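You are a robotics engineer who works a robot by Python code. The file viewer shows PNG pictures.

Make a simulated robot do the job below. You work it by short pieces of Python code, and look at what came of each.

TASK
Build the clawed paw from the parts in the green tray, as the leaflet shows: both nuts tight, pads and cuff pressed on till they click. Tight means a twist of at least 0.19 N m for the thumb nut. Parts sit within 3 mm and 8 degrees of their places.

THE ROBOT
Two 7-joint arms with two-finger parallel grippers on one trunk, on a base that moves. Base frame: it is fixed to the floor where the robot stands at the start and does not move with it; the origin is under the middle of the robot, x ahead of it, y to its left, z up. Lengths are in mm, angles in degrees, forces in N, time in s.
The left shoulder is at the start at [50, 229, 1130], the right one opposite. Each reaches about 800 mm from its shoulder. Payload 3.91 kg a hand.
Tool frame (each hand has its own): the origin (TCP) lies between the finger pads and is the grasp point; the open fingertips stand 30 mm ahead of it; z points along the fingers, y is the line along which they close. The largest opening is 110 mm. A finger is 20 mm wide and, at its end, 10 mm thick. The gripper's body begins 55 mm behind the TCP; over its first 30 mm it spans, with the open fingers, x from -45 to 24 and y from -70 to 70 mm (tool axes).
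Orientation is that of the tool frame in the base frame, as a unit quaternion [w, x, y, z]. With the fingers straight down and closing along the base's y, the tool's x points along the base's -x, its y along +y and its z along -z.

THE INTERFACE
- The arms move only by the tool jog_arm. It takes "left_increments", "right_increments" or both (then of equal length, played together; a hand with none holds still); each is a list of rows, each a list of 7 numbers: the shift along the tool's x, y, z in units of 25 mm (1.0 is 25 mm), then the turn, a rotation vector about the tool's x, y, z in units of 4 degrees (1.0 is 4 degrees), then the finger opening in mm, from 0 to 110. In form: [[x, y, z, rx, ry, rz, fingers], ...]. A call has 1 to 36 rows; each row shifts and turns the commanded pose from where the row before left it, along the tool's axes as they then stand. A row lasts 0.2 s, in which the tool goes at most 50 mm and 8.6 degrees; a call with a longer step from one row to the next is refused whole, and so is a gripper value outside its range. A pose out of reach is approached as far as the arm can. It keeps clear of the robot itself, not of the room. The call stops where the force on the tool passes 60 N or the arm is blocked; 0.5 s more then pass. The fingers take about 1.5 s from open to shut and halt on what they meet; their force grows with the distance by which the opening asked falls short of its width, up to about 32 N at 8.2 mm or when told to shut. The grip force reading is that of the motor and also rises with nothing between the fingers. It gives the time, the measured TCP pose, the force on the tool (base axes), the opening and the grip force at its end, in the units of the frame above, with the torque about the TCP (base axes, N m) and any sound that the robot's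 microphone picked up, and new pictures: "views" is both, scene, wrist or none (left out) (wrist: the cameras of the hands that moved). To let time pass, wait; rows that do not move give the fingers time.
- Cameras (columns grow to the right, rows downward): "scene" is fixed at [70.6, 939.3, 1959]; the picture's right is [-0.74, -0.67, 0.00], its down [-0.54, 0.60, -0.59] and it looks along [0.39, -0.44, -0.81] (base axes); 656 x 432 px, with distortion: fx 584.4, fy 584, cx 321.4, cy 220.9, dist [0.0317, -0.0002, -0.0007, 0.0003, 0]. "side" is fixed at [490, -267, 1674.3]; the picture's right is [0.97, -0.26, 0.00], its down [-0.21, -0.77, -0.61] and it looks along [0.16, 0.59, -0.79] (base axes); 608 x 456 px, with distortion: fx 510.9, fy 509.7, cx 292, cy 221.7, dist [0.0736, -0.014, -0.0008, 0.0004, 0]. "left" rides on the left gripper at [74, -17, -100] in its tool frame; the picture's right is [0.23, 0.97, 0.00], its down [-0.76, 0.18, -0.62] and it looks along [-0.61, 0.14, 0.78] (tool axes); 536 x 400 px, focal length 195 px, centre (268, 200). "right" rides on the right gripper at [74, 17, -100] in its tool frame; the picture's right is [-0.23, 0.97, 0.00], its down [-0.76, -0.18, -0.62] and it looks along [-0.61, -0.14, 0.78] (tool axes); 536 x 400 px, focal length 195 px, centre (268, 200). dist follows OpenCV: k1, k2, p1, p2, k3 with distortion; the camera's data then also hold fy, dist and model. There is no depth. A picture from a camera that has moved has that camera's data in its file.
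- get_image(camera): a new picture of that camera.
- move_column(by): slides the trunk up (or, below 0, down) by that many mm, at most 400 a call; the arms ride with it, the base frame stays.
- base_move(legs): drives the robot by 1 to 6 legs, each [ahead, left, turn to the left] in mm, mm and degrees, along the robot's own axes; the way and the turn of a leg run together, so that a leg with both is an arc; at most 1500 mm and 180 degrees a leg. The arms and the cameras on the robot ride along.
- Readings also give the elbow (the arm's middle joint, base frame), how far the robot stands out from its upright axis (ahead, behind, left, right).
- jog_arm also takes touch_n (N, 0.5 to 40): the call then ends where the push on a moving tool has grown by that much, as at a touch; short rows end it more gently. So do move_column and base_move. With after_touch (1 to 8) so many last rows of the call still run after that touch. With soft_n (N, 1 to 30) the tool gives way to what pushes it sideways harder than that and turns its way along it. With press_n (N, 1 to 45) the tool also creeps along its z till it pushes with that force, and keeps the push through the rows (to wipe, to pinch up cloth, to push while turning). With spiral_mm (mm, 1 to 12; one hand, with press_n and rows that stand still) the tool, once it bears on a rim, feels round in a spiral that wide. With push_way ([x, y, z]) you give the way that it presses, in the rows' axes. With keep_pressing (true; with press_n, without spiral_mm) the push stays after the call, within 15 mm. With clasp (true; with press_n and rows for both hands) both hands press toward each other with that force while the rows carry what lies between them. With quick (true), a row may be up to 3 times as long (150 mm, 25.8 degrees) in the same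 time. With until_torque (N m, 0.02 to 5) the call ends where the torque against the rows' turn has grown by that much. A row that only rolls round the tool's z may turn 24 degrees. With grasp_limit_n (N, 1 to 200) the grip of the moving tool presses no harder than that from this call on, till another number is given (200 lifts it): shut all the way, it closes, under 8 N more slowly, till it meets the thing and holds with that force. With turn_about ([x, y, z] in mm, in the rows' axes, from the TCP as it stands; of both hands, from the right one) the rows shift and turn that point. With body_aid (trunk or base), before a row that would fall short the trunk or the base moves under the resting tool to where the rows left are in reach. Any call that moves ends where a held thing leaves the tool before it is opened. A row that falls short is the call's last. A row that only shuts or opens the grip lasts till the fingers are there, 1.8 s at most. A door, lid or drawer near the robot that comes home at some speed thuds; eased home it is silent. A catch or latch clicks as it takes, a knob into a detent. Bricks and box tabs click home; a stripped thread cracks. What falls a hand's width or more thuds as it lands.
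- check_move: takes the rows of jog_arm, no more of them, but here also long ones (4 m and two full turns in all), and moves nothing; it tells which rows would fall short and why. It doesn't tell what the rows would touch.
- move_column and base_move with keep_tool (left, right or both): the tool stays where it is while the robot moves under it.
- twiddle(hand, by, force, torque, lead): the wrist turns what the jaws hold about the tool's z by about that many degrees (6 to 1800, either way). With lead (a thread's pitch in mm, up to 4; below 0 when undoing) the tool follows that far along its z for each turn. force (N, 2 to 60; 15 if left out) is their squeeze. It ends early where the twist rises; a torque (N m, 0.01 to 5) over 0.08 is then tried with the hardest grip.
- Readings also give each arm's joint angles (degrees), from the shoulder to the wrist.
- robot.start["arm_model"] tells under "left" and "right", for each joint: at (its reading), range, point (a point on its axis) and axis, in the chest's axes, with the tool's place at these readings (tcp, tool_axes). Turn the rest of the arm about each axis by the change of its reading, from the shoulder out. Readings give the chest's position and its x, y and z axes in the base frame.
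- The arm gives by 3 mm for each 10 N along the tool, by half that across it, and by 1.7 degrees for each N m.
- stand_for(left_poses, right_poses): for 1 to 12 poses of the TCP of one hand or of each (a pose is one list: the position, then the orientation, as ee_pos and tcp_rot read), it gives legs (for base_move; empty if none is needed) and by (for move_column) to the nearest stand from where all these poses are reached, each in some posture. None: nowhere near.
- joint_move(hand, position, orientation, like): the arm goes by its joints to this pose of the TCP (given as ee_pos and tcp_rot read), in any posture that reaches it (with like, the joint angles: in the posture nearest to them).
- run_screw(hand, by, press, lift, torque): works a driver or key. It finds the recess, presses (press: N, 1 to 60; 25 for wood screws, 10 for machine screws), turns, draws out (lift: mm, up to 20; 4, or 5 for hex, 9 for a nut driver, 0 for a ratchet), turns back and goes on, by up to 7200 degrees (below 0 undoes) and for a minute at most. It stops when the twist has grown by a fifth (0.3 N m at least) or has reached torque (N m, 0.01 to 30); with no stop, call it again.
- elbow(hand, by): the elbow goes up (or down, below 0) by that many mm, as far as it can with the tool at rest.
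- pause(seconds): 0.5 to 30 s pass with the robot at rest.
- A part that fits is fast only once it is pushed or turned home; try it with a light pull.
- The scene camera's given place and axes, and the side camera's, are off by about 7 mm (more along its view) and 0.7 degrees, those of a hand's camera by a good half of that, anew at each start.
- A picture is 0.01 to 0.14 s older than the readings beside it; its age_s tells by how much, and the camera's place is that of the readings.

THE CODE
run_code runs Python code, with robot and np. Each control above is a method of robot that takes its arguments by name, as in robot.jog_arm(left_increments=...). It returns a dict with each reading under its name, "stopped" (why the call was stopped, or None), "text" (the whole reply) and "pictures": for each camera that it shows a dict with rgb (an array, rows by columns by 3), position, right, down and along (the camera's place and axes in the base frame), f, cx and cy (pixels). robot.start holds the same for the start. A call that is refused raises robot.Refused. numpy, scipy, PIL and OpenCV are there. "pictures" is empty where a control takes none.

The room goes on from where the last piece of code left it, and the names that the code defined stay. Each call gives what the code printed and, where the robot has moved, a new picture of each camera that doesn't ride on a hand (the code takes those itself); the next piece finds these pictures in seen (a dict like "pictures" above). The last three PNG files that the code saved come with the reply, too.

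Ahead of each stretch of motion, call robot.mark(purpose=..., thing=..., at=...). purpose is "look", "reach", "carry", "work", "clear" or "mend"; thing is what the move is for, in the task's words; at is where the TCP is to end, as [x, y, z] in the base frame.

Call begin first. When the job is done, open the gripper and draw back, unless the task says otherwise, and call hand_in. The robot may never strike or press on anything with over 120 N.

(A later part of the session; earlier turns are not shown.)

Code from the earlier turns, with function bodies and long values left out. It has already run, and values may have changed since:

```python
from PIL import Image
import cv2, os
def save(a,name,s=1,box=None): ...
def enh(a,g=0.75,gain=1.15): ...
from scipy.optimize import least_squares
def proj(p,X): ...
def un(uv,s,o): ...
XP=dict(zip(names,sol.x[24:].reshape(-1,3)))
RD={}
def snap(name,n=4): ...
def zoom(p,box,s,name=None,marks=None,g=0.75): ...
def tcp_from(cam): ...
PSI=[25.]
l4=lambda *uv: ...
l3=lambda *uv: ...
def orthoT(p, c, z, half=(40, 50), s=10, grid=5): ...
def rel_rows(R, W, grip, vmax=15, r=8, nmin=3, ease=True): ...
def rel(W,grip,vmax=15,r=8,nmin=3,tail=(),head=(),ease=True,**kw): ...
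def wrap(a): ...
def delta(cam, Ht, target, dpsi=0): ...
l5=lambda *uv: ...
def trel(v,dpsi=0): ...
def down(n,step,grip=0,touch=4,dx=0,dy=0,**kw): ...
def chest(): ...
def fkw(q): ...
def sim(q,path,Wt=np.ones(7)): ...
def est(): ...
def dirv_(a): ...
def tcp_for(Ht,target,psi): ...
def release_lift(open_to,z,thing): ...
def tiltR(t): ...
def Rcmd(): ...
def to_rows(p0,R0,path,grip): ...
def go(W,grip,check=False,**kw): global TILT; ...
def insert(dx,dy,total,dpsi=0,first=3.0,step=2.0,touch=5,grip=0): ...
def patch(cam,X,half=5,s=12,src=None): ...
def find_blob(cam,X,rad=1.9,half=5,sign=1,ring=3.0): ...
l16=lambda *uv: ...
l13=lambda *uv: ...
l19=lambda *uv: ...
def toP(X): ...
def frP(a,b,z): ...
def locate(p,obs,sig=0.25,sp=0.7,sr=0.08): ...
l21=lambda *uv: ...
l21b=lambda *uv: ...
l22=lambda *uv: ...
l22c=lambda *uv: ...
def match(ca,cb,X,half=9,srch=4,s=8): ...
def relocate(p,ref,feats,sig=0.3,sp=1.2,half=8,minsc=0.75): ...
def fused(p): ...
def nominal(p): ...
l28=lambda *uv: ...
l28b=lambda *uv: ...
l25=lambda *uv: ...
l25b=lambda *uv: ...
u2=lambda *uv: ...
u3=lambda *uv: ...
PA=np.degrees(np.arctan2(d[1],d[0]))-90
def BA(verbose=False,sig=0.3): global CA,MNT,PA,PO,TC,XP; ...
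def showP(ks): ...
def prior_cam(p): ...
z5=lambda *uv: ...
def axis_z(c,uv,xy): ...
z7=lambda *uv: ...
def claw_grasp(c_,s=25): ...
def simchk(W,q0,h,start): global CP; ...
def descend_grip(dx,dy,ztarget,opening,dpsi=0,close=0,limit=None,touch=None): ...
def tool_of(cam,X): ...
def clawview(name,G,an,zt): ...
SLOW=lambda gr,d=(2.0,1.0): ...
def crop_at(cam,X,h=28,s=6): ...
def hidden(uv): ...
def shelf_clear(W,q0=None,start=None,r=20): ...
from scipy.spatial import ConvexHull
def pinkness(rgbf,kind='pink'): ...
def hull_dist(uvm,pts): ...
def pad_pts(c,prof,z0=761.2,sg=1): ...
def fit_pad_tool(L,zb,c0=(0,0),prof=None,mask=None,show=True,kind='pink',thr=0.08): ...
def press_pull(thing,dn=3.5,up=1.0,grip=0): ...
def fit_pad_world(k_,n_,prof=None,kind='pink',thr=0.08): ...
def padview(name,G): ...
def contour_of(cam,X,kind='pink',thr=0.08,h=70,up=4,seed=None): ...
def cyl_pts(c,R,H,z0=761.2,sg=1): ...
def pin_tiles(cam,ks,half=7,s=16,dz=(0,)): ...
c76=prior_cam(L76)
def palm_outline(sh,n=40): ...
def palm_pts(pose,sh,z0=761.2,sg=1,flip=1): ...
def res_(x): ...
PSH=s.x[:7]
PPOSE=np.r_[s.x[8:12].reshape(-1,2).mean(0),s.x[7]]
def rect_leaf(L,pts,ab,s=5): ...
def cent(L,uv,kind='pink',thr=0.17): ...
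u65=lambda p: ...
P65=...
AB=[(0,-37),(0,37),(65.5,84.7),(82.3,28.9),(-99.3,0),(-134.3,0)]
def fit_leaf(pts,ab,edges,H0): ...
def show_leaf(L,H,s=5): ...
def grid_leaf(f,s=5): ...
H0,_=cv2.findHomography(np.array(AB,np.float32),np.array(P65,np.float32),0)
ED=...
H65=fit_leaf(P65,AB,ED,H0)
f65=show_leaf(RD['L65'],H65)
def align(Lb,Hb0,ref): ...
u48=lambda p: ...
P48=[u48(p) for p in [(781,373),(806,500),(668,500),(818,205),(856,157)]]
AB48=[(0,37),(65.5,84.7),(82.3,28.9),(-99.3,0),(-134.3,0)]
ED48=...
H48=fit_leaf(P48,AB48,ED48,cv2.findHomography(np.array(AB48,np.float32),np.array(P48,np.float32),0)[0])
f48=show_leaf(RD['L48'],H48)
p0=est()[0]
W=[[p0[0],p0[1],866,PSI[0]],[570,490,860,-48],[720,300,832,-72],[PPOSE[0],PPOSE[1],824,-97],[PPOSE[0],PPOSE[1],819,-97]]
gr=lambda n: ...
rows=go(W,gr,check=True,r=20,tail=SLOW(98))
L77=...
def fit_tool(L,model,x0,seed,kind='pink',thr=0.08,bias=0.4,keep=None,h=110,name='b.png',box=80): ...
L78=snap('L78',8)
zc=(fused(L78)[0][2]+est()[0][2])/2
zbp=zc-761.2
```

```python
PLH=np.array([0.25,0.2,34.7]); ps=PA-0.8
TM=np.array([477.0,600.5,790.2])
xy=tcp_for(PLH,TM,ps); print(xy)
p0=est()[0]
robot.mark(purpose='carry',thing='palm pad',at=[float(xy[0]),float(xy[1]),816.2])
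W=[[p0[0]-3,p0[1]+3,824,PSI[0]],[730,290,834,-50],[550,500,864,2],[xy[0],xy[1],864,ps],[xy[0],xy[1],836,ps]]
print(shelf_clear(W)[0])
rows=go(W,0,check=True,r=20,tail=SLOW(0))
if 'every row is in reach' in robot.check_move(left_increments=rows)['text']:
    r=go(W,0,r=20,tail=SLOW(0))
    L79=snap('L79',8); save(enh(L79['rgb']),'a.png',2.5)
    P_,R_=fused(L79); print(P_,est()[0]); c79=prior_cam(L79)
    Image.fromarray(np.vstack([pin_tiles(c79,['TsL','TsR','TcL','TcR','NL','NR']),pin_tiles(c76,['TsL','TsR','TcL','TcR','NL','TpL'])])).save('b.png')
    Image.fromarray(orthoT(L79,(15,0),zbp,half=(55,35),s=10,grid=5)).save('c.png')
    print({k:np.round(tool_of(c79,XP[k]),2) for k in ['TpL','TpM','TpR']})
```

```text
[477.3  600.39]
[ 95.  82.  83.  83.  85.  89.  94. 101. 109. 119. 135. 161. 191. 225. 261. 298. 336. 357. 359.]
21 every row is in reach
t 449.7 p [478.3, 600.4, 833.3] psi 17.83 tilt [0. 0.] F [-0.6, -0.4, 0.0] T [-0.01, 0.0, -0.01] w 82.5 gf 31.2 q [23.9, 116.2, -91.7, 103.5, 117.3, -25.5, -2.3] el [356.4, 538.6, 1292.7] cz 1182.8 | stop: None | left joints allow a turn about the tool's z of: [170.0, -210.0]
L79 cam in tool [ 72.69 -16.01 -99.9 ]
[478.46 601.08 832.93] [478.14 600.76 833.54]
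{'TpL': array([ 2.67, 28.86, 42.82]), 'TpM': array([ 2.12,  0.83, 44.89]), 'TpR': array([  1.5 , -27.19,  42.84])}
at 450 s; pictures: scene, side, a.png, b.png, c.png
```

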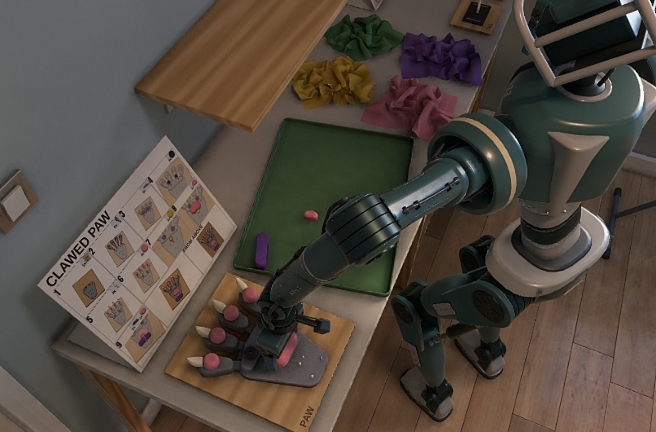

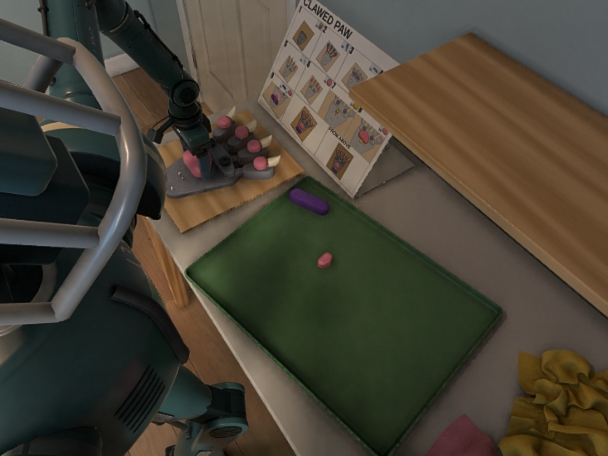

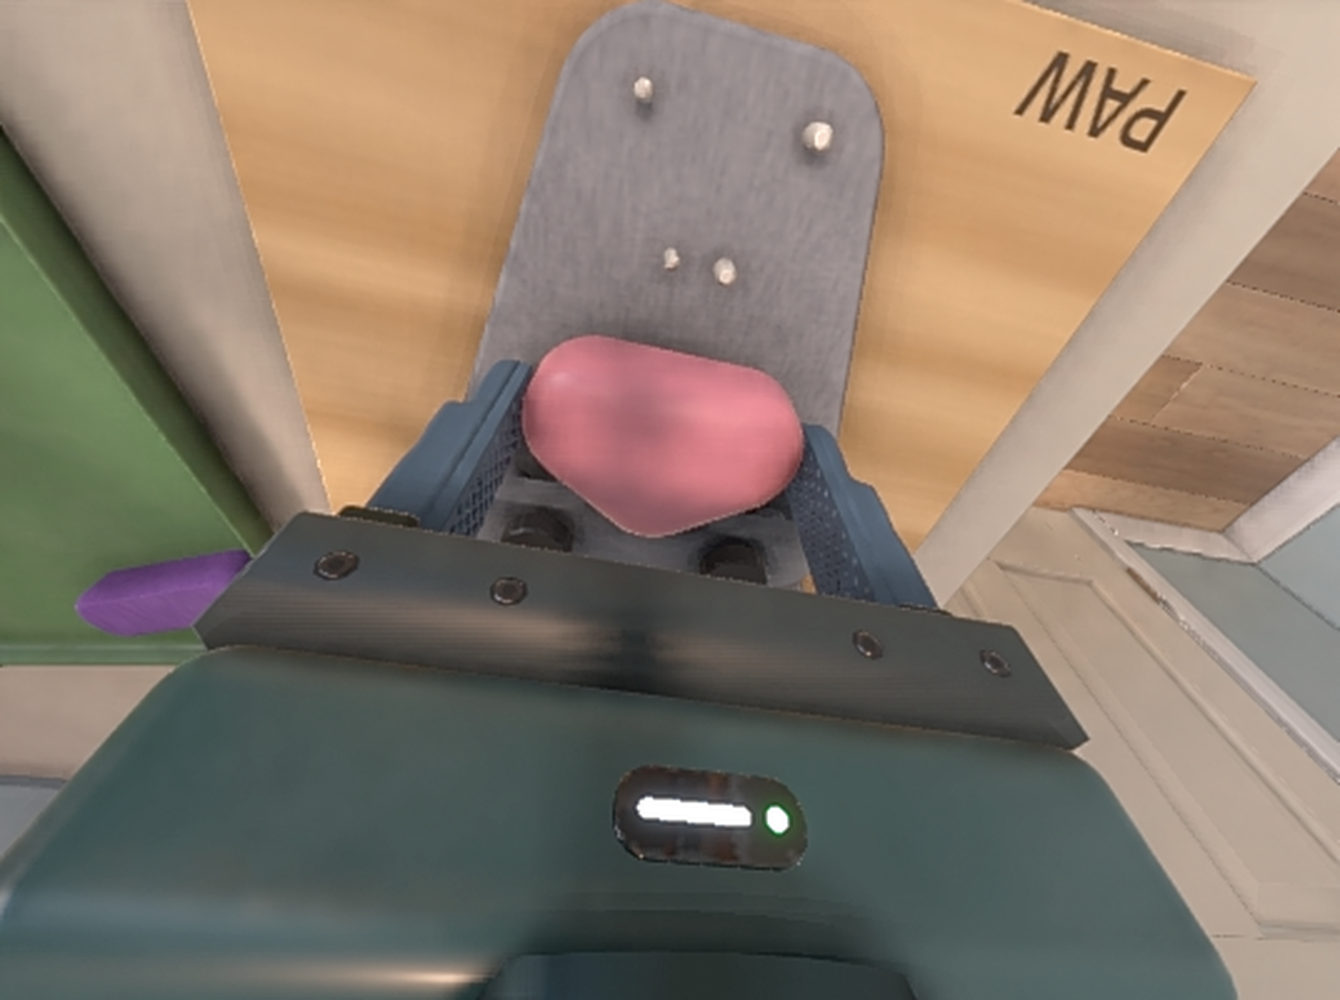

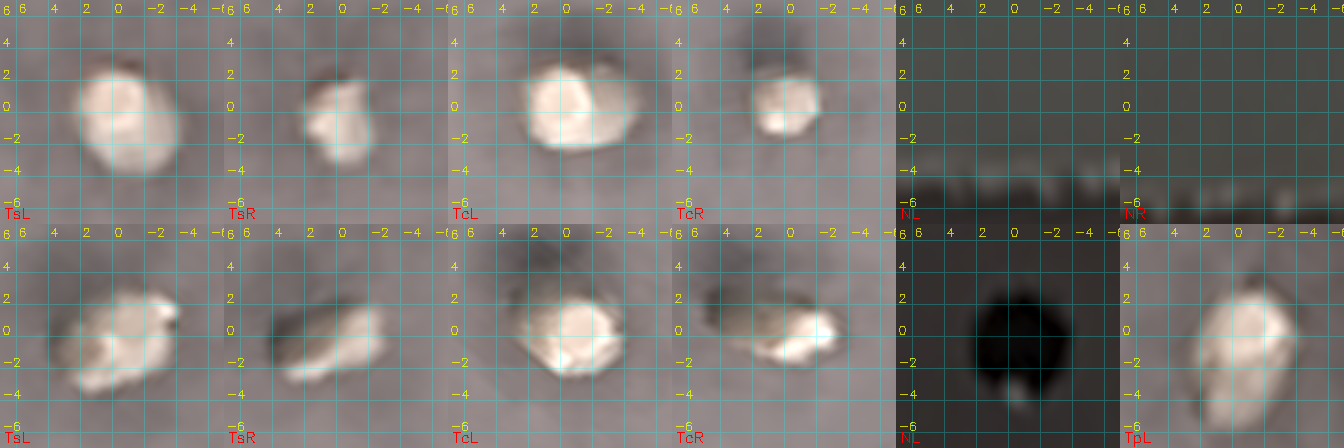

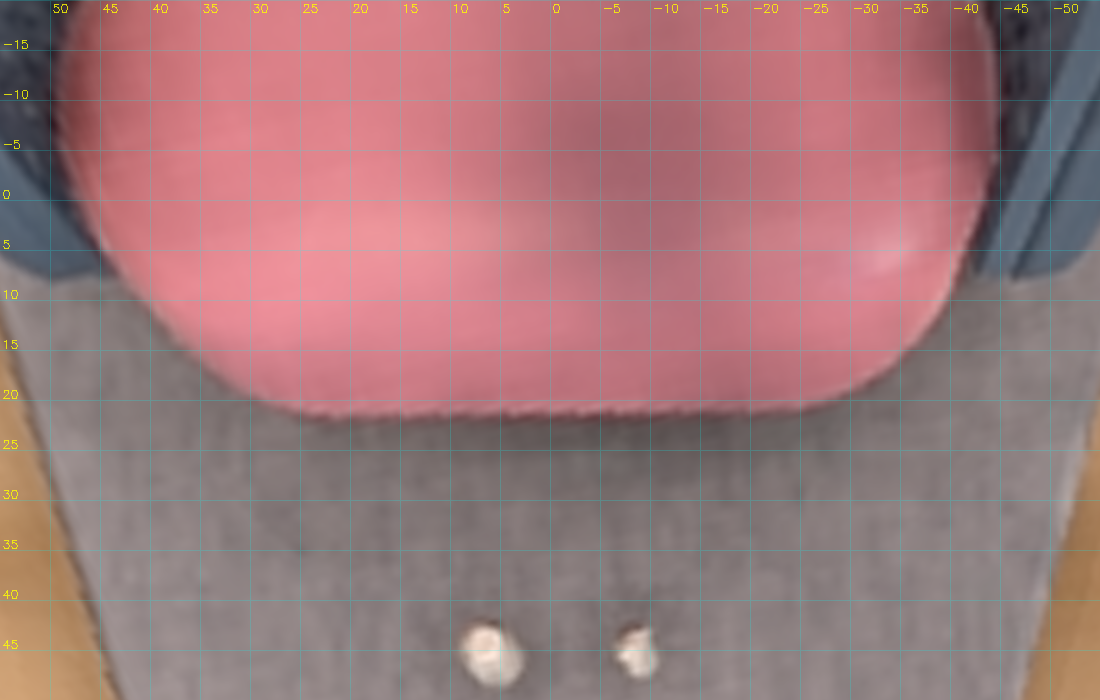

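```python
robot.mark(purpose='work',thing='palm pad',at=[float(xy[0]),float(xy[1]),816.2])
r=insert(1.1,0.5,21,dpsi=0.2,first=4,step=2,touch=5)
print(est()[0])
L80=snap('L80',6); save(enh(L80['rgb']),'a.png',2.5)
```

```text
t 452.4 p [476.2, 600.5, 817.9] psi 18.42 tilt [-0.23 -0.04] F [-0.1, -1.3, -2.3] T [0.07, 0.06, -0.01] w 82.5 gf 32.2 q [23.3, 113.5, -92.7, 102.0, 116.7, -23.6, -1.1] el [363.5, 541.3, 1278.9] cz 1182.7 | stop: stopped in row 11 (left hand): the force on the tool changed by as much as was asked; the commanded pose now lies on the row's line, as far along as the tool got | left joints allow a turn about the tool's z of: [180.0, -210.0] / heard: snap / stopped in row 11 (left hand): the force on the tool changed by as much as was asked; the commanded pose now lies on the row's line, as far along as the tool got
[476.58 600.35 817.41]
L80 cam in tool [ 73.31 -16.97 -99.52]
at 452 s; pictures: scene, side, a.png
```

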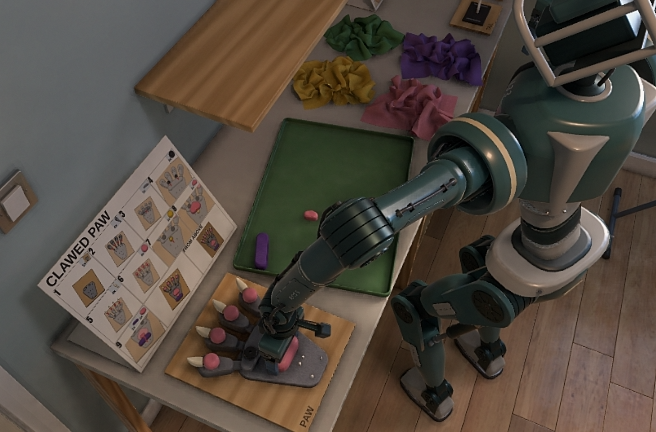

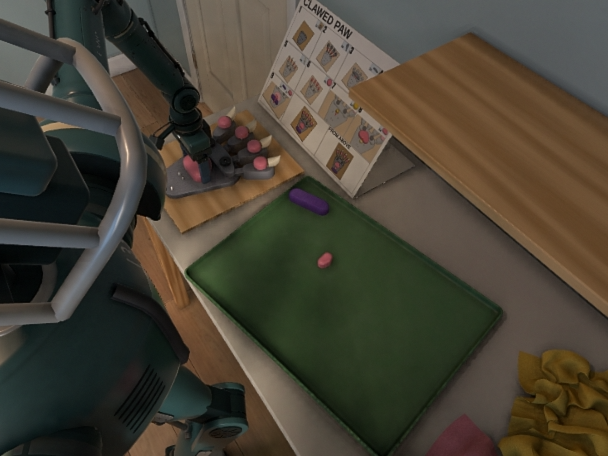

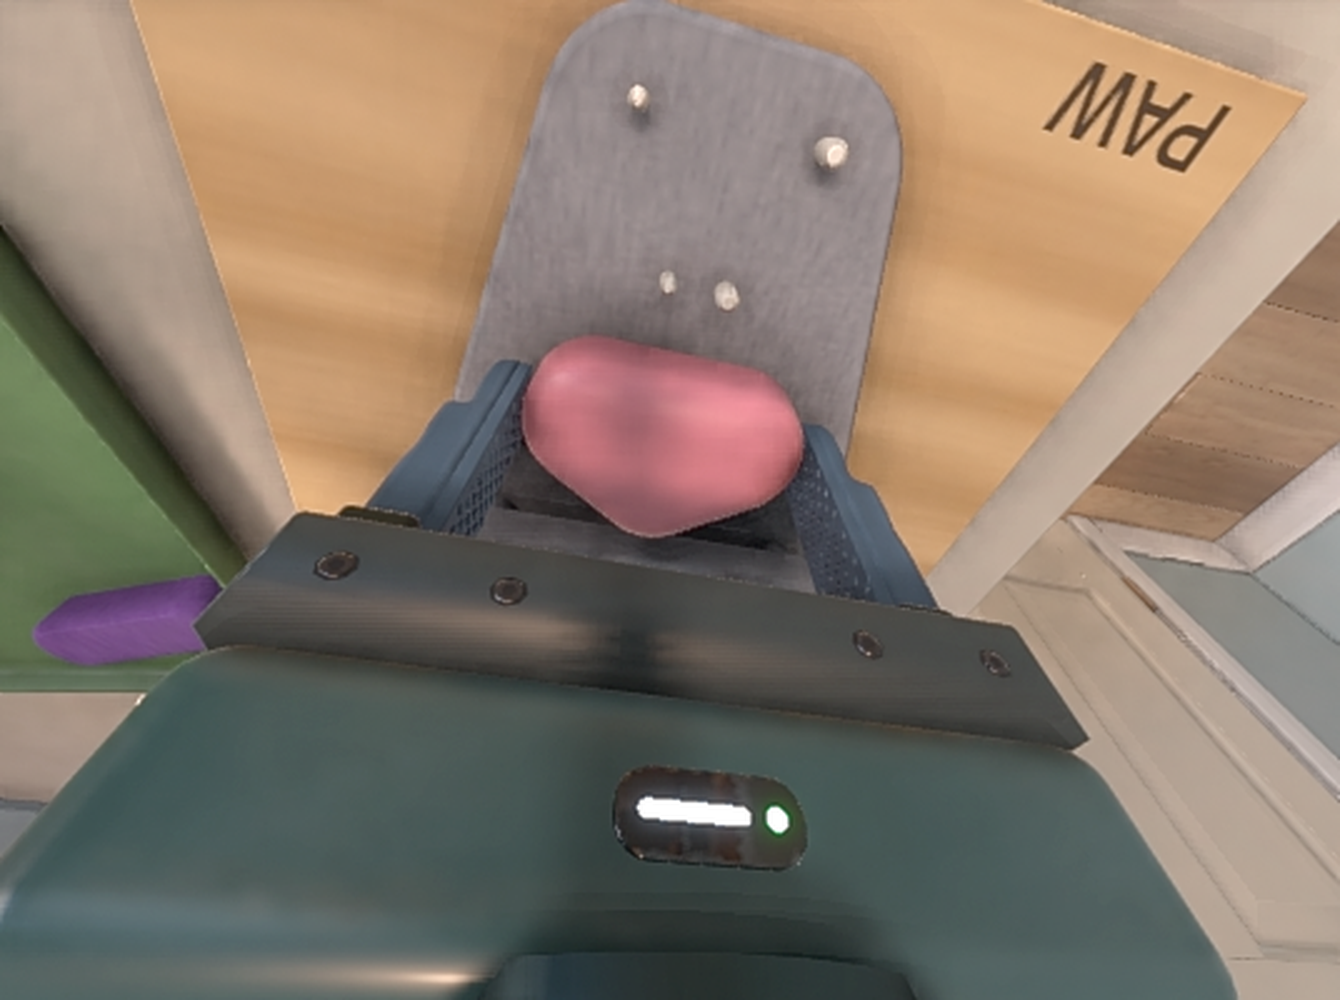

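```python
r=press_pull('palm pad',dn=5.0,up=0.8); print(est()[0])
def stad_pts(pose,sh,z0=761.2,sg=1):
    l,r_,h1,H,D=sh[:5]; th=np.linspace(0,2*np.pi,40,endpoint=False); cs=np.c_[np.cos(th),np.sin(th)]; t=np.linspace(0,np.pi/2,6)
    lv=[(0,0)]+[(D*(1-np.cos(a)),h1+(H-h1)*np.sin(a)) for a in t]
    P=np.vstack([np.c_[np.array([e*l,0])+max(r_-d,0.1)*cs,np.full(len(cs),z0+sg*z)] for d,z in lv for e in (-1,1)])
    a=np.radians(pose[2]); P[:,:2]=P[:,:2]@np.array([[np.cos(a),np.sin(a)],[-np.sin(a),np.cos(a)]])+pose[:2]
    return P
def fit_stad(k_,vn,kind,thr,sh0,ang0,h=130):
    CT=[(prior_cam(RD[n_]),contour_of(prior_cam(RD[n_]),XP[k_]-[0,0,4],kind=kind,thr=thr,h=h)) for n_ in vn]
    def res_(x):
        r=[(hull_dist(proj(c,stad_pts(np.r_[x[6+2*i:8+2*i],x[5]],x[:5])),ct)-0.4) for i,(c,ct) in enumerate(CT)]
        P=x[6:].reshape(-1,2); return np.concatenate(r+[((P-P.mean(0))/1.0).ravel()])
    x0=np.r_[sh0,ang0,np.tile(XP[k_][:2],len(CT))]
    s=least_squares(res_,x0,loss='cauchy',f_scale=0.5,bounds=(np.r_[0,5,0,8,0,ang0-30,x0[6:]-20],np.r_[60,25,25,35,15,ang0+30,x0[6:]+20]))
    print(k_,s.x[:6],np.round(s.x[6:].reshape(-1,2),1).tolist(),np.median(np.abs(s.fun)))
    tl=[]
    for i,(c,ct) in enumerate(CT):
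        m=proj(c,stad_pts(np.r_[s.x[6+2*i:8+2*i],s.x[5]],s.x[:5])); hv=m[ConvexHull(m).vertices]; cc=((hv.max(0)+hv.min(0))/2).astype(int); hh=90 if k_=='cuff' else 45
        tl.append(zoom(c,(cc[0]-hh,cc[1]-hh,cc[0]+hh,cc[1]+hh),180//hh,None,hv[::2]))
    return s.x[:5],np.r_[s.x[6:].reshape(-1,2).mean(0),s.x[5]],tl
CSH,CPOSE,t1=fit_stad('cuff',['L59','L73','L74','L57','L68','L15'],'purple',0.05,[37,15,12,20,7],-47)
SSH,SPOSE,t2=fit_stad('small',['L41','L42','L55','L56','L34','L35'],'pink',0.08,[6,12,10,16,6],25,h=60)
Image.fromarray(np.vstack([np.hstack(t1[:3]),np.hstack(t1[3:])])).save('a.png'); Image.fromarray(np.vstack([np.hstack(t2[:3]),np.hstack(t2[3:])])).save('b.png')
```

```text
t 453.2 p [476.2, 600.5, 817.9] psi 18.42 tilt [-0.23 -0.04] F [-2.8, -3.1, 10.5] T [-0.02, 0.09, 0.07] w 82.5 gf 31.9 q [23.5, 113.3, -92.9, 101.7, 116.9, -23.7, -1.3] el [362.5, 543.7, 1278.1] cz 1182.0 | stop: None | left joints allow a turn about the tool's z of: [180.0, -210.0]
t 454.3 p [476.2, 600.5, 817.9] psi 18.42 tilt [-0.23 -0.04] F [-1.2, 0.8, -3.0] T [0.09, 0.09, 0.07] w 82.5 gf 31.6 q [23.1, 113.6, -92.6, 102.1, 116.5, -23.5, -0.9] el [361.9, 538.2, 1280.1] cz 1182.2 | stop: None | left joints allow a turn about the tool's z of: [180.0, -210.0]
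[476.36 600.52 817.39]
cuff [ 34.43  14.86  16.45  20.79   2.35 -47.  ] [[708.2, 447.8], [707.9, 446.6], [708.0, 447.3], [707.9, 447.7], [706.6, 449.0], [707.4, 447.6]] 0.26671830432315746
small [ 7.48 10.39 11.24 15.77  6.17 32.47] [[696.9, 286.8], [697.5, 286.9], [696.7, 284.9], [695.5, 284.0], [696.0, 286.9], [698.1, 288.5]] 0.1974476956492538
at 454 s; pictures: scene, side, a.png, b.png
```

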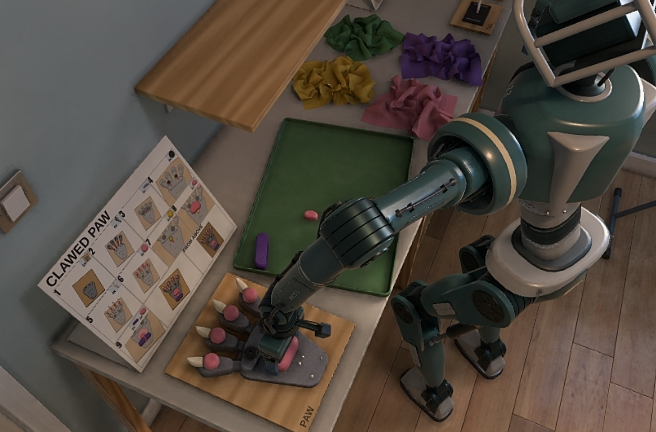

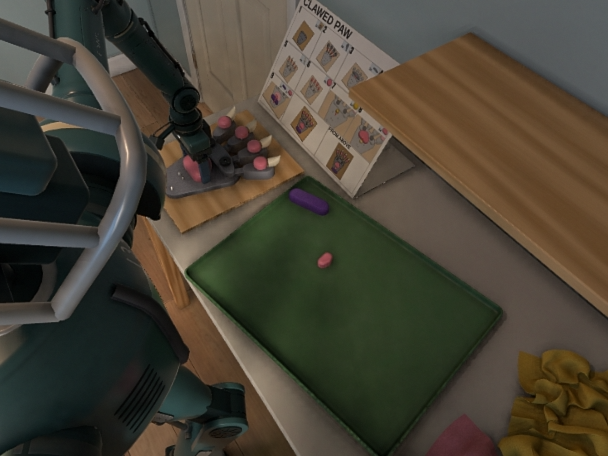

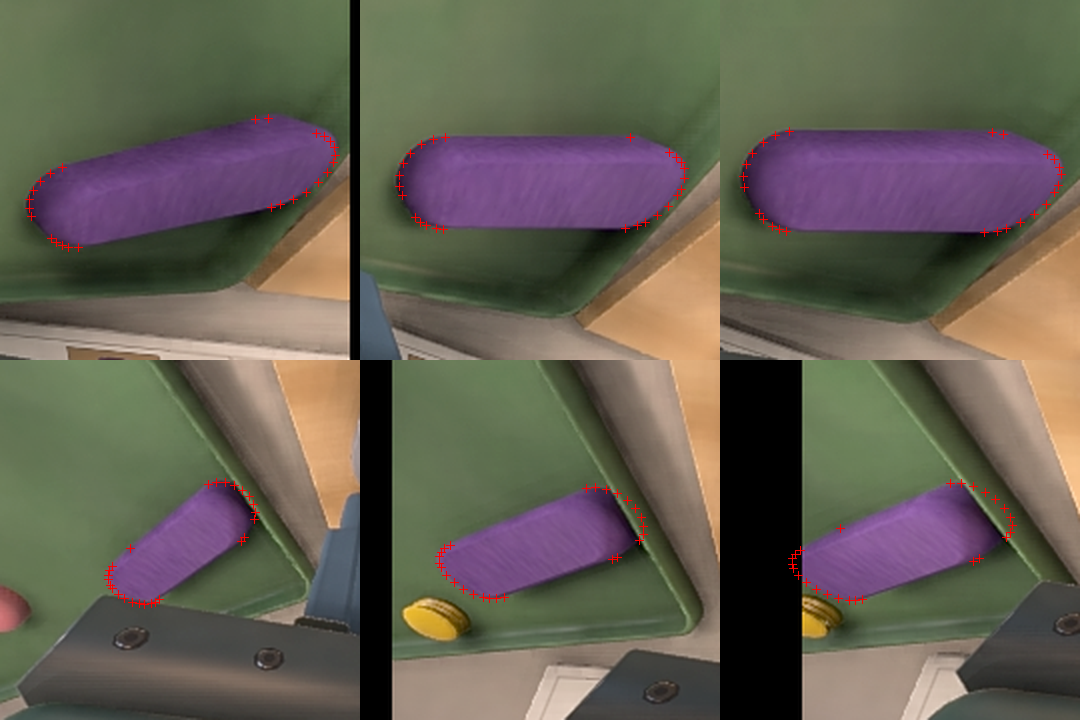

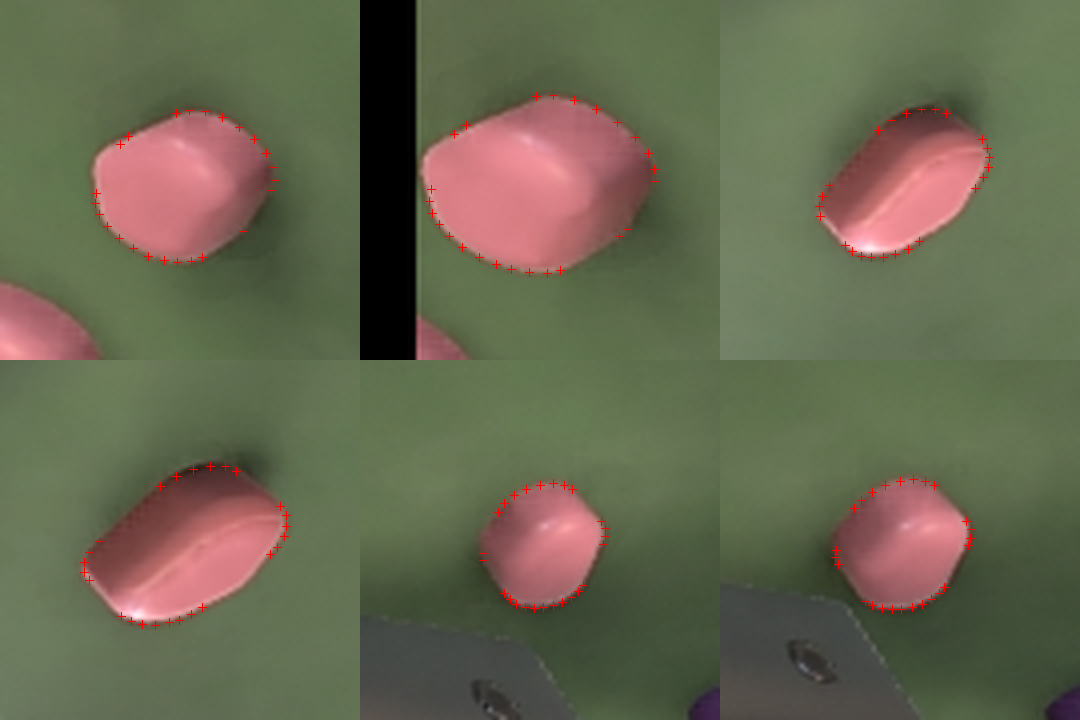

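```python
release_lift(94,868,'palm pad')
p0=est()[0]
robot.mark(purpose='reach',thing='cuff',at=[float(CPOSE[0]),float(CPOSE[1]),796])
W=[[p0[0],p0[1],868,PSI[0]],[600,505,868,-15],[CPOSE[0],CPOSE[1],846,-47],[CPOSE[0],CPOSE[1],823,-47]]
print(shelf_clear(W)[0])
gr=lambda n:[94,94,94,80,65,50]+[42]*(n-6)
r=go(W,gr,r=20,tail=SLOW(42))
L81=snap('L81',6); save(enh(L81['rgb']),'a.png',2.5)
zc=(fused(L81)[0][2]+est()[0][2])/2; print(zc)
cp=fit_tool(L81,lambda x: stad_pts(x,CSH,zc-761.2,-1),[0.5,0.5,0.3],[10,0,zc-782],kind='purple',thr=0.05,box=90)
```

```text
t 454.9 p [477.6, 600.3, 818.3] psi 18.42 tilt [-0.23 -0.04] F [0.8, 0.4, 0.1] T [0.02, 0.01, 0.0] w 94.7 gf 0.0 q [23.0, 113.7, -92.3, 102.2, 116.3, -23.6, -0.6] el [363.2, 539.8, 1278.9] cz 1182.3 | stop: None | left joints allow a turn about the tool's z of: [180.0, -210.0]
[360. 353. 319. 284. 249. 215. 185. 158. 134. 111. 106. 115.]
t 458.1 p [706.4, 448.2, 821.3] psi -47.03 tilt [-0.18 -0.42] F [-0.3, 0.7, 0.5] T [0.01, 0.0, 0.02] w 41.5 gf 0.1 q [22.2, 79.6, -46.2, 93.7, 78.5, -67.3, -24.8] el [445.1, 537.0, 1127.8] cz 1188.8 | stop: None | left joints allow a turn about the tool's z of: [140.0, -190.0]
L81 cam in tool [ 72.48 -17.11 -99.61]
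820.8056778434402
fit [-0.09  0.78 -0.04] inliers 340 / 349 med -0.04145344152564123
at 458 s; pictures: scene, side, a.png, b.png
```

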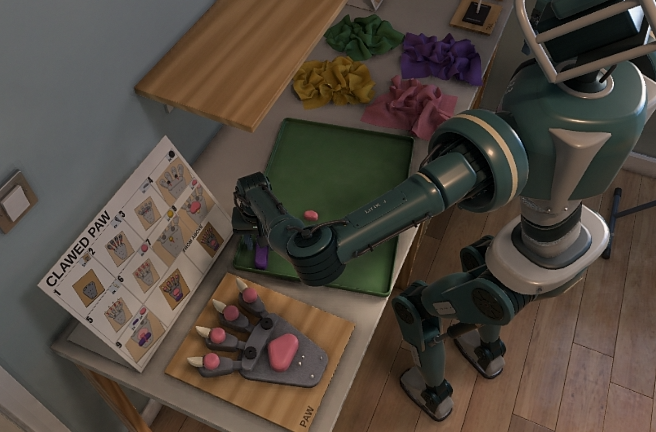

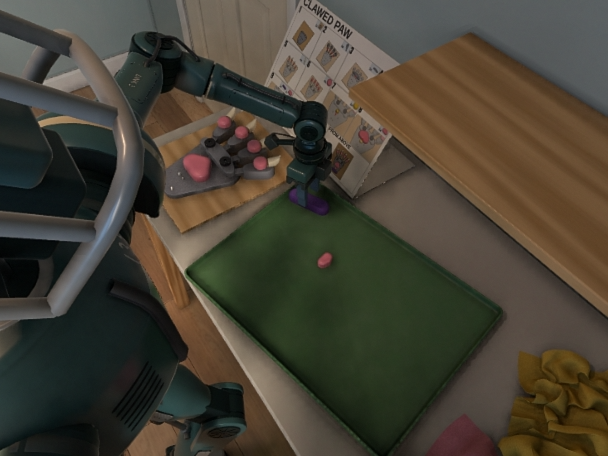

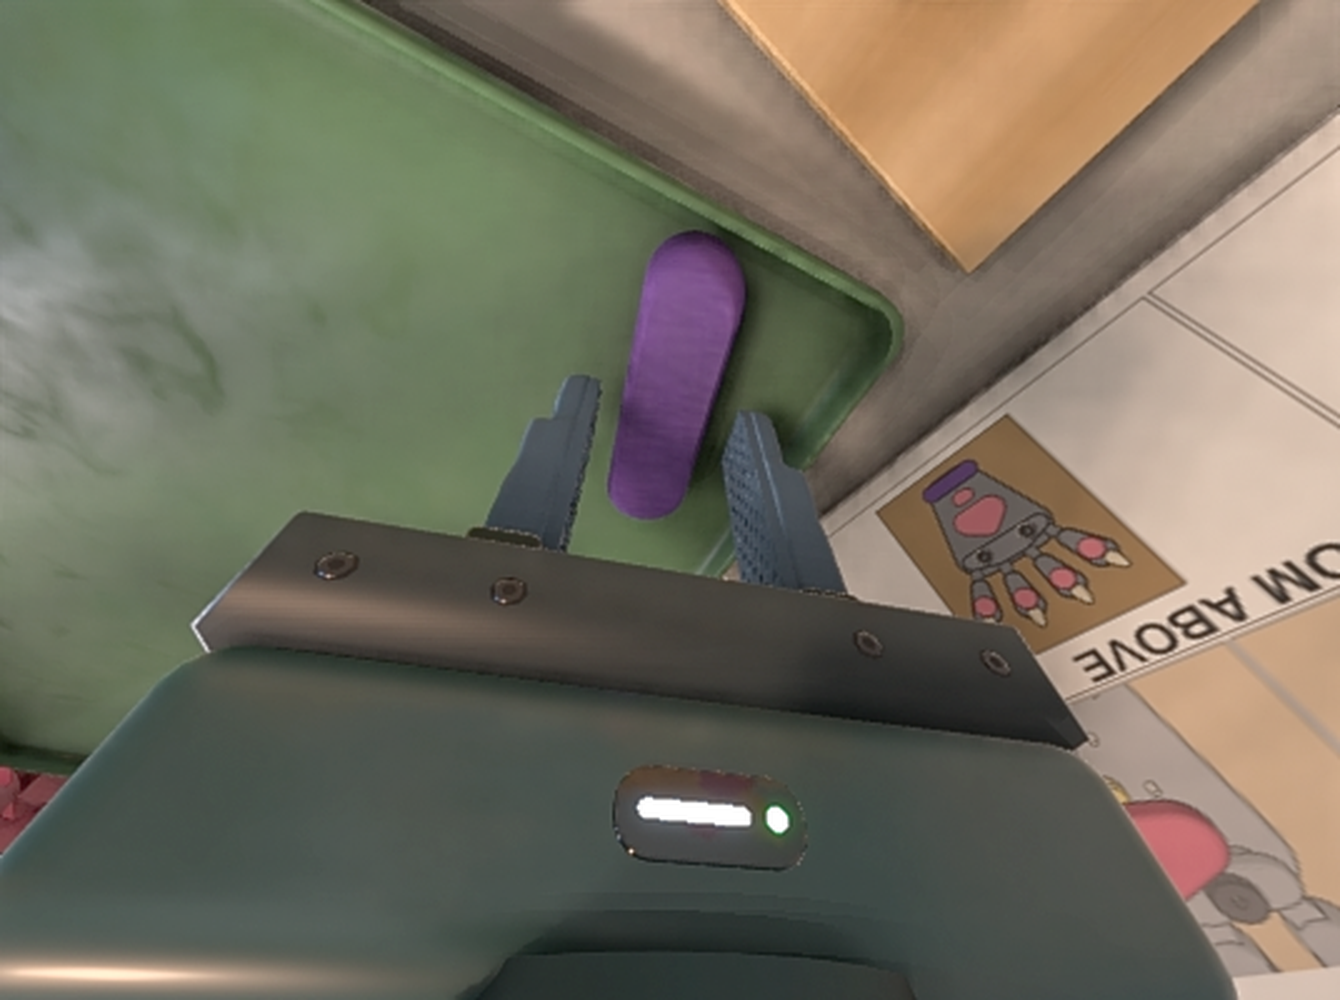

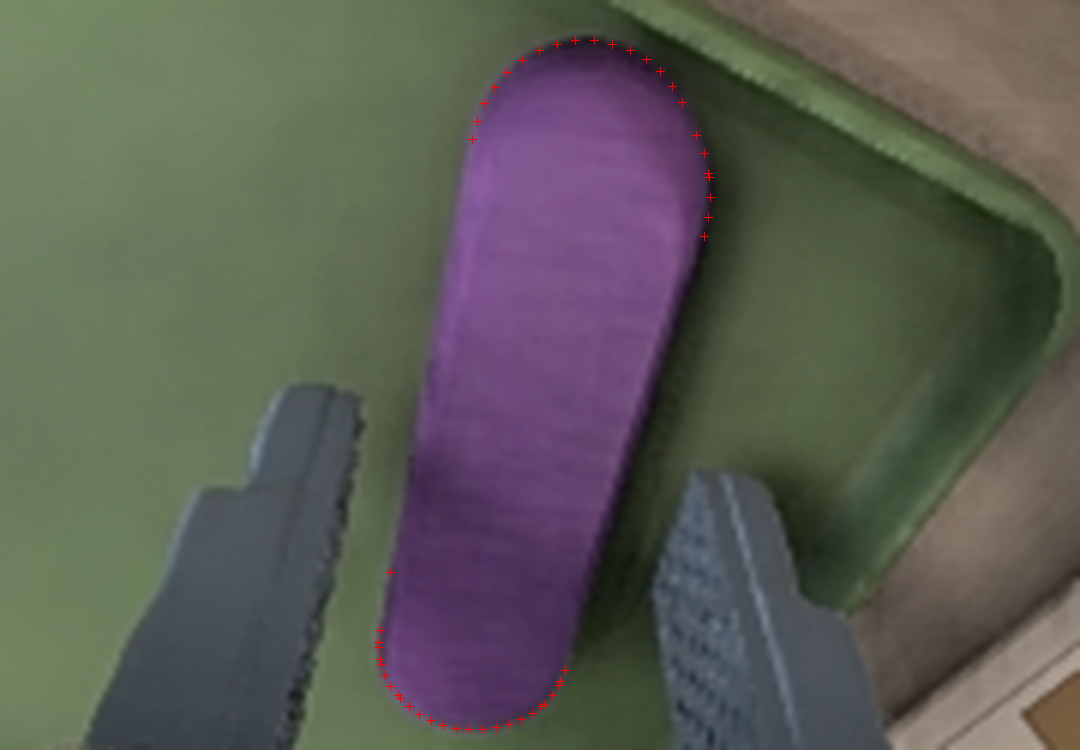

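```python
r=descend_grip(-0.1,0.4,796.0,42)
L82=snap('L82',8); save(enh(L82['rgb']),'a.png',2.5)
zc=(fused(L82)[0][2]+est()[0][2])/2; print(zc); zbc=zc-761.2
cp=fit_tool(L82,lambda x: stad_pts(x,CSH,zbc,-1),[0.5,0.5,0.3],[10,0,zc-782],kind='purple',thr=0.09,box=90)
Image.fromarray(orthoT(L82,(0,0),zbc-19,half=(30,60),s=8,grid=5)).save('c.png')
```

```text
t 460.1 p [706.4, 447.7, 796.0] psi -47.03 tilt [0.26 0.01] F [0.1, 0.9, 0.1] T [0.0, 0.05, -0.01] w 28.5 gf 31.7 q [21.1, 76.8, -47.3, 91.0, 75.9, -65.0, -25.0] el [449.7, 532.4, 1115.8] cz 1188.8 | stop: None | left joints allow a turn about the tool's z of: [140.0, -200.0]
L82 cam in tool [ 73.6  -17.07 -99.27]
795.2318596768177
fit [-0.18  0.48 -0.33] inliers 257 / 583 med 0.029744829662297412
at 460 s; pictures: scene, side, a.png, b.png, c.png
```

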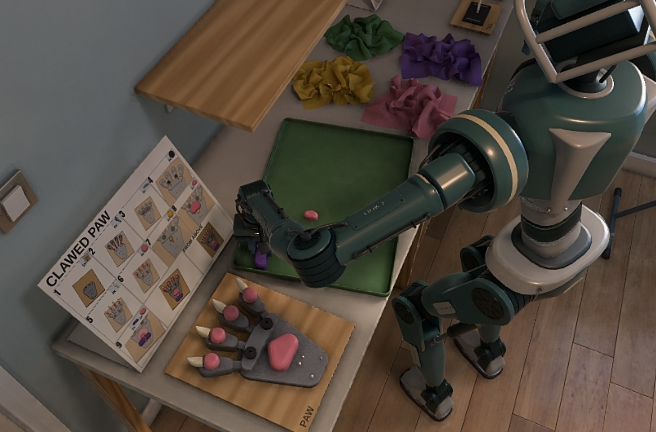

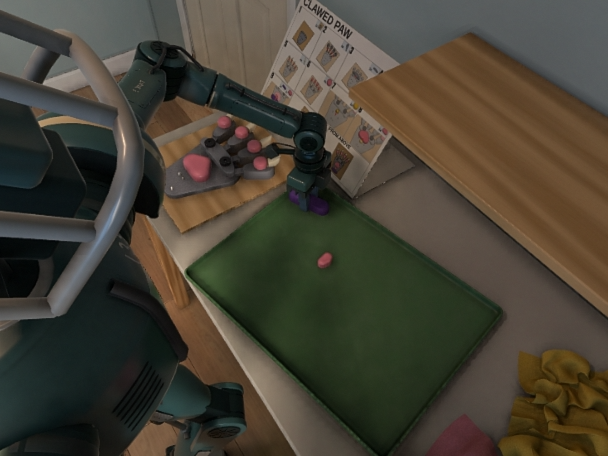

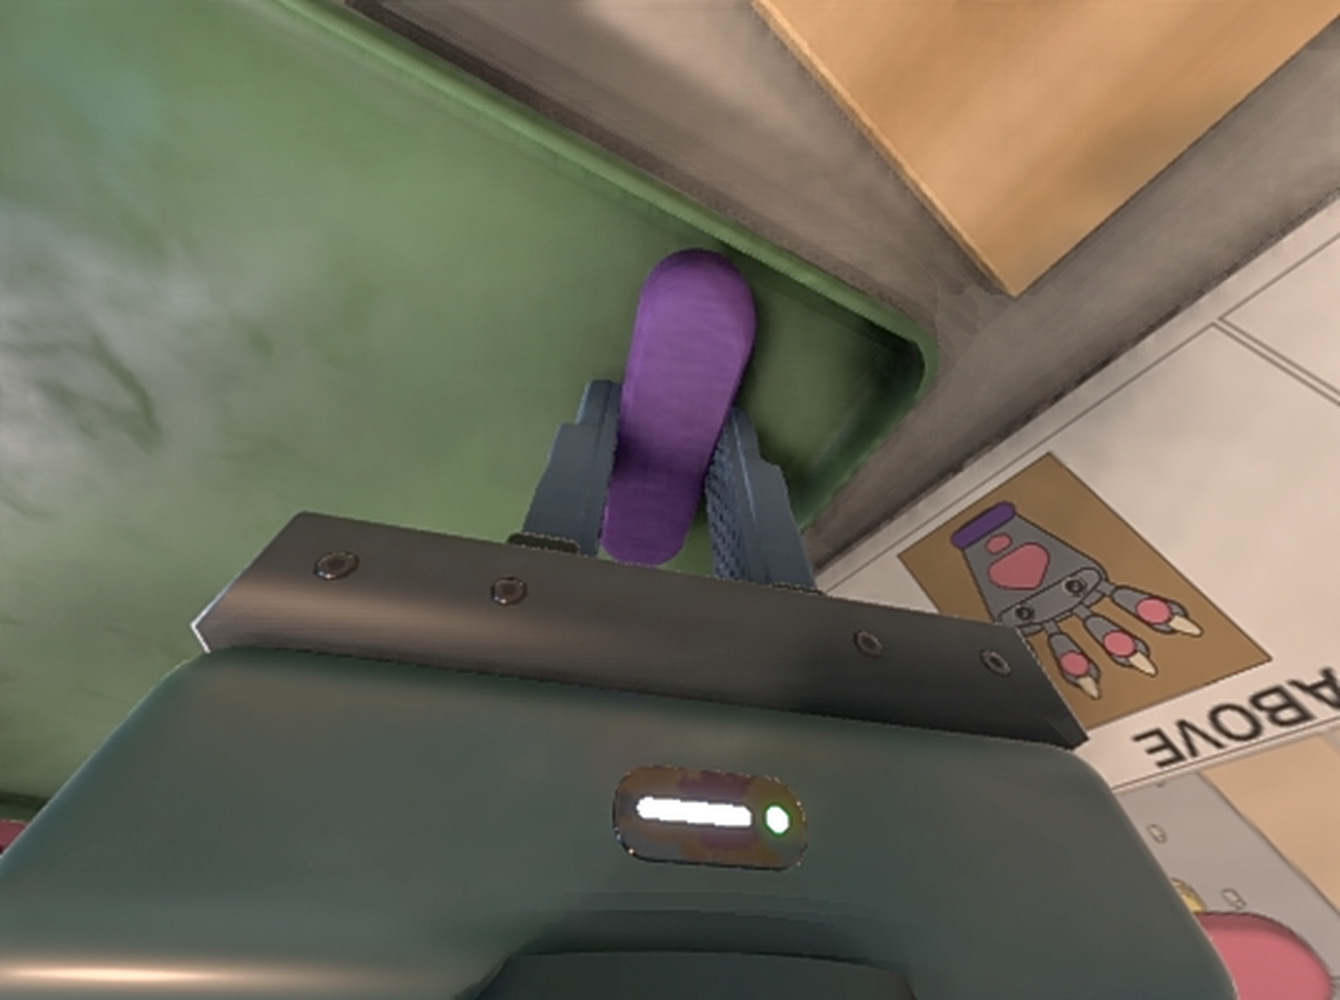

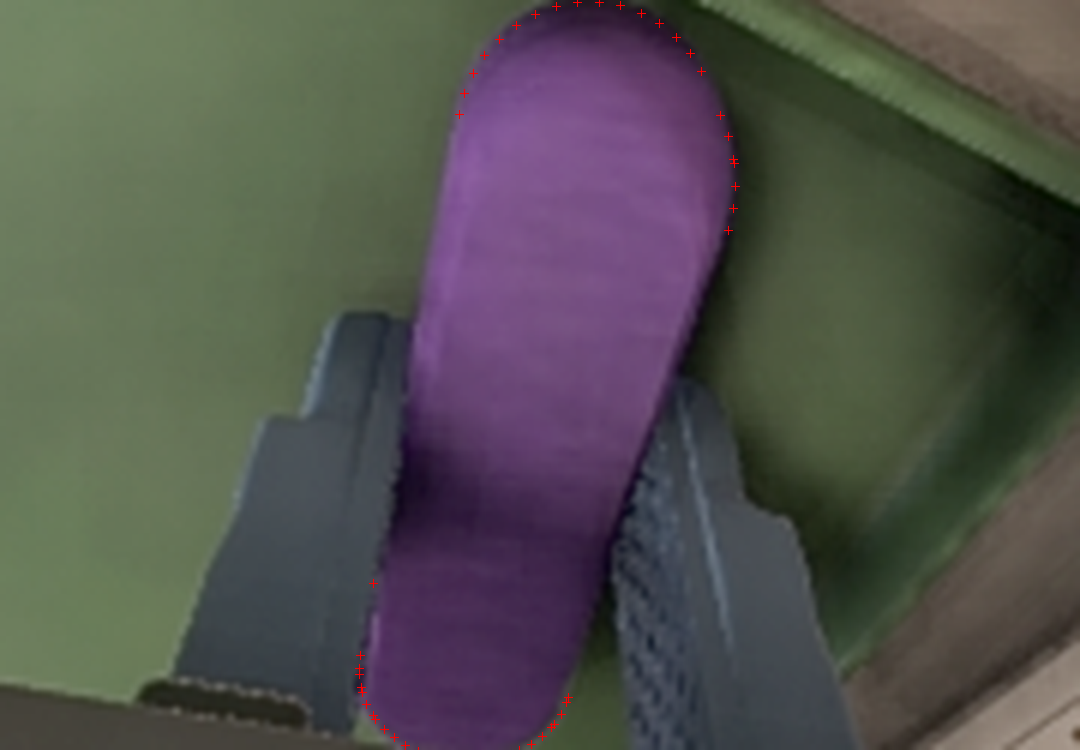

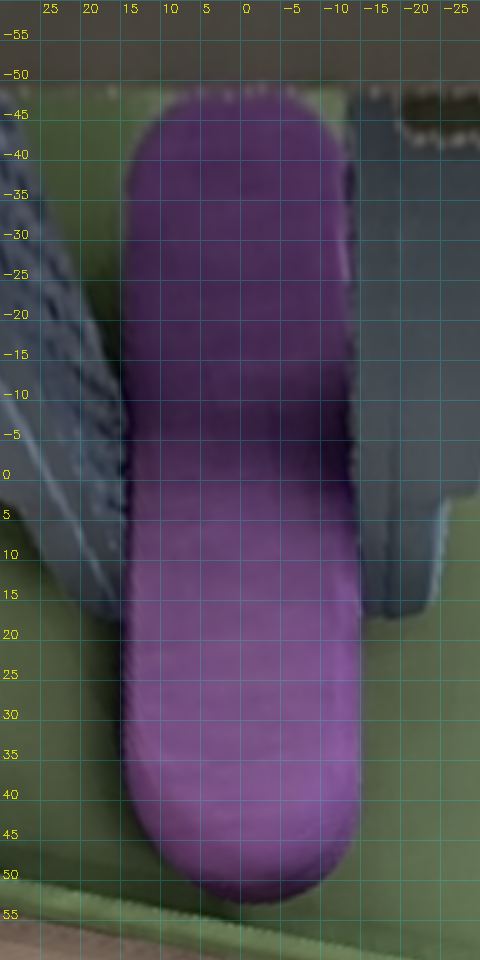

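```python
CFH=np.array([-0.1,0.35,34.5]); ps=PA-90-0.2
TCF=(XP['TcL']+XP['TcR'])/2+[0.3,-0.8,0]
xy=tcp_for(CFH,TCF,ps); print(xy)
p0=est()[0]
W=[[p0[0],p0[1]-1,834,PSI[0]],[540,475,860,-60],[xy[0],xy[1],858,ps],[xy[0],xy[1],835,ps]]
print(shelf_clear(W))
rows=go(W,0,check=True,r=20,tail=SLOW(0))
if 'every row is in reach' in robot.check_move(left_increments=rows)['text']:
    robot.mark(purpose='carry',thing='cuff',at=[float(xy[0]),float(xy[1]),816.5])
    r=go(W,0,r=20,tail=SLOW(0))
    L83=snap('L83',8); save(enh(L83['rgb']),'a.png',2.5)
    P_,R_=fused(L83); print(P_,est()[0]); c83=prior_cam(L83)
    Image.fromarray(pin_tiles(c83,['TsL','TsR','TcL','TcR','NL','NR'])).save('b.png')
    print({k:np.round(tool_of(c83,XP[k]),2) for k in ['TcL','TcR','TsL','TsR']})
```

```text
[404.32 575.58]
(array([128., 113., 135., 165., 198., 233., 270., 307., 345., 383., 406., 408.]), array([  27.26,  120.73, -105.51,  112.44,  111.2 ,  -14.73,  -90.74]))
14 every row is in reach
t 463.2 p [405.2, 576.9, 833.4] psi -71.20 tilt [-0.03  0.16] F [0.1, -0.2, -0.2] T [-0.02, -0.02, -0.03] w 28.5 gf 31.8 q [28.2, 120.7, -106.0, 112.3, 109.5, -15.2, -89.5] el [332.5, 529.2, 1311.6] cz 1187.3 | stop: None | left joints allow a turn about the tool's z of: [90.0, -310.0]
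L83 cam in tool [  73.16  -17.6  -100.1 ]
[405.03 576.67 833.15] [405.35 576.46 833.52]
{'TcL': array([21.79, -0.84, 43.28]), 'TcR': array([-22.16,  -0.6 ,  43.13]), 'TsL': array([ 8.09, 34.17, 43.22]), 'TsR': array([-8.04, 34.28, 43.17])}
at 463 s; pictures: scene, side, a.png, b.png
```

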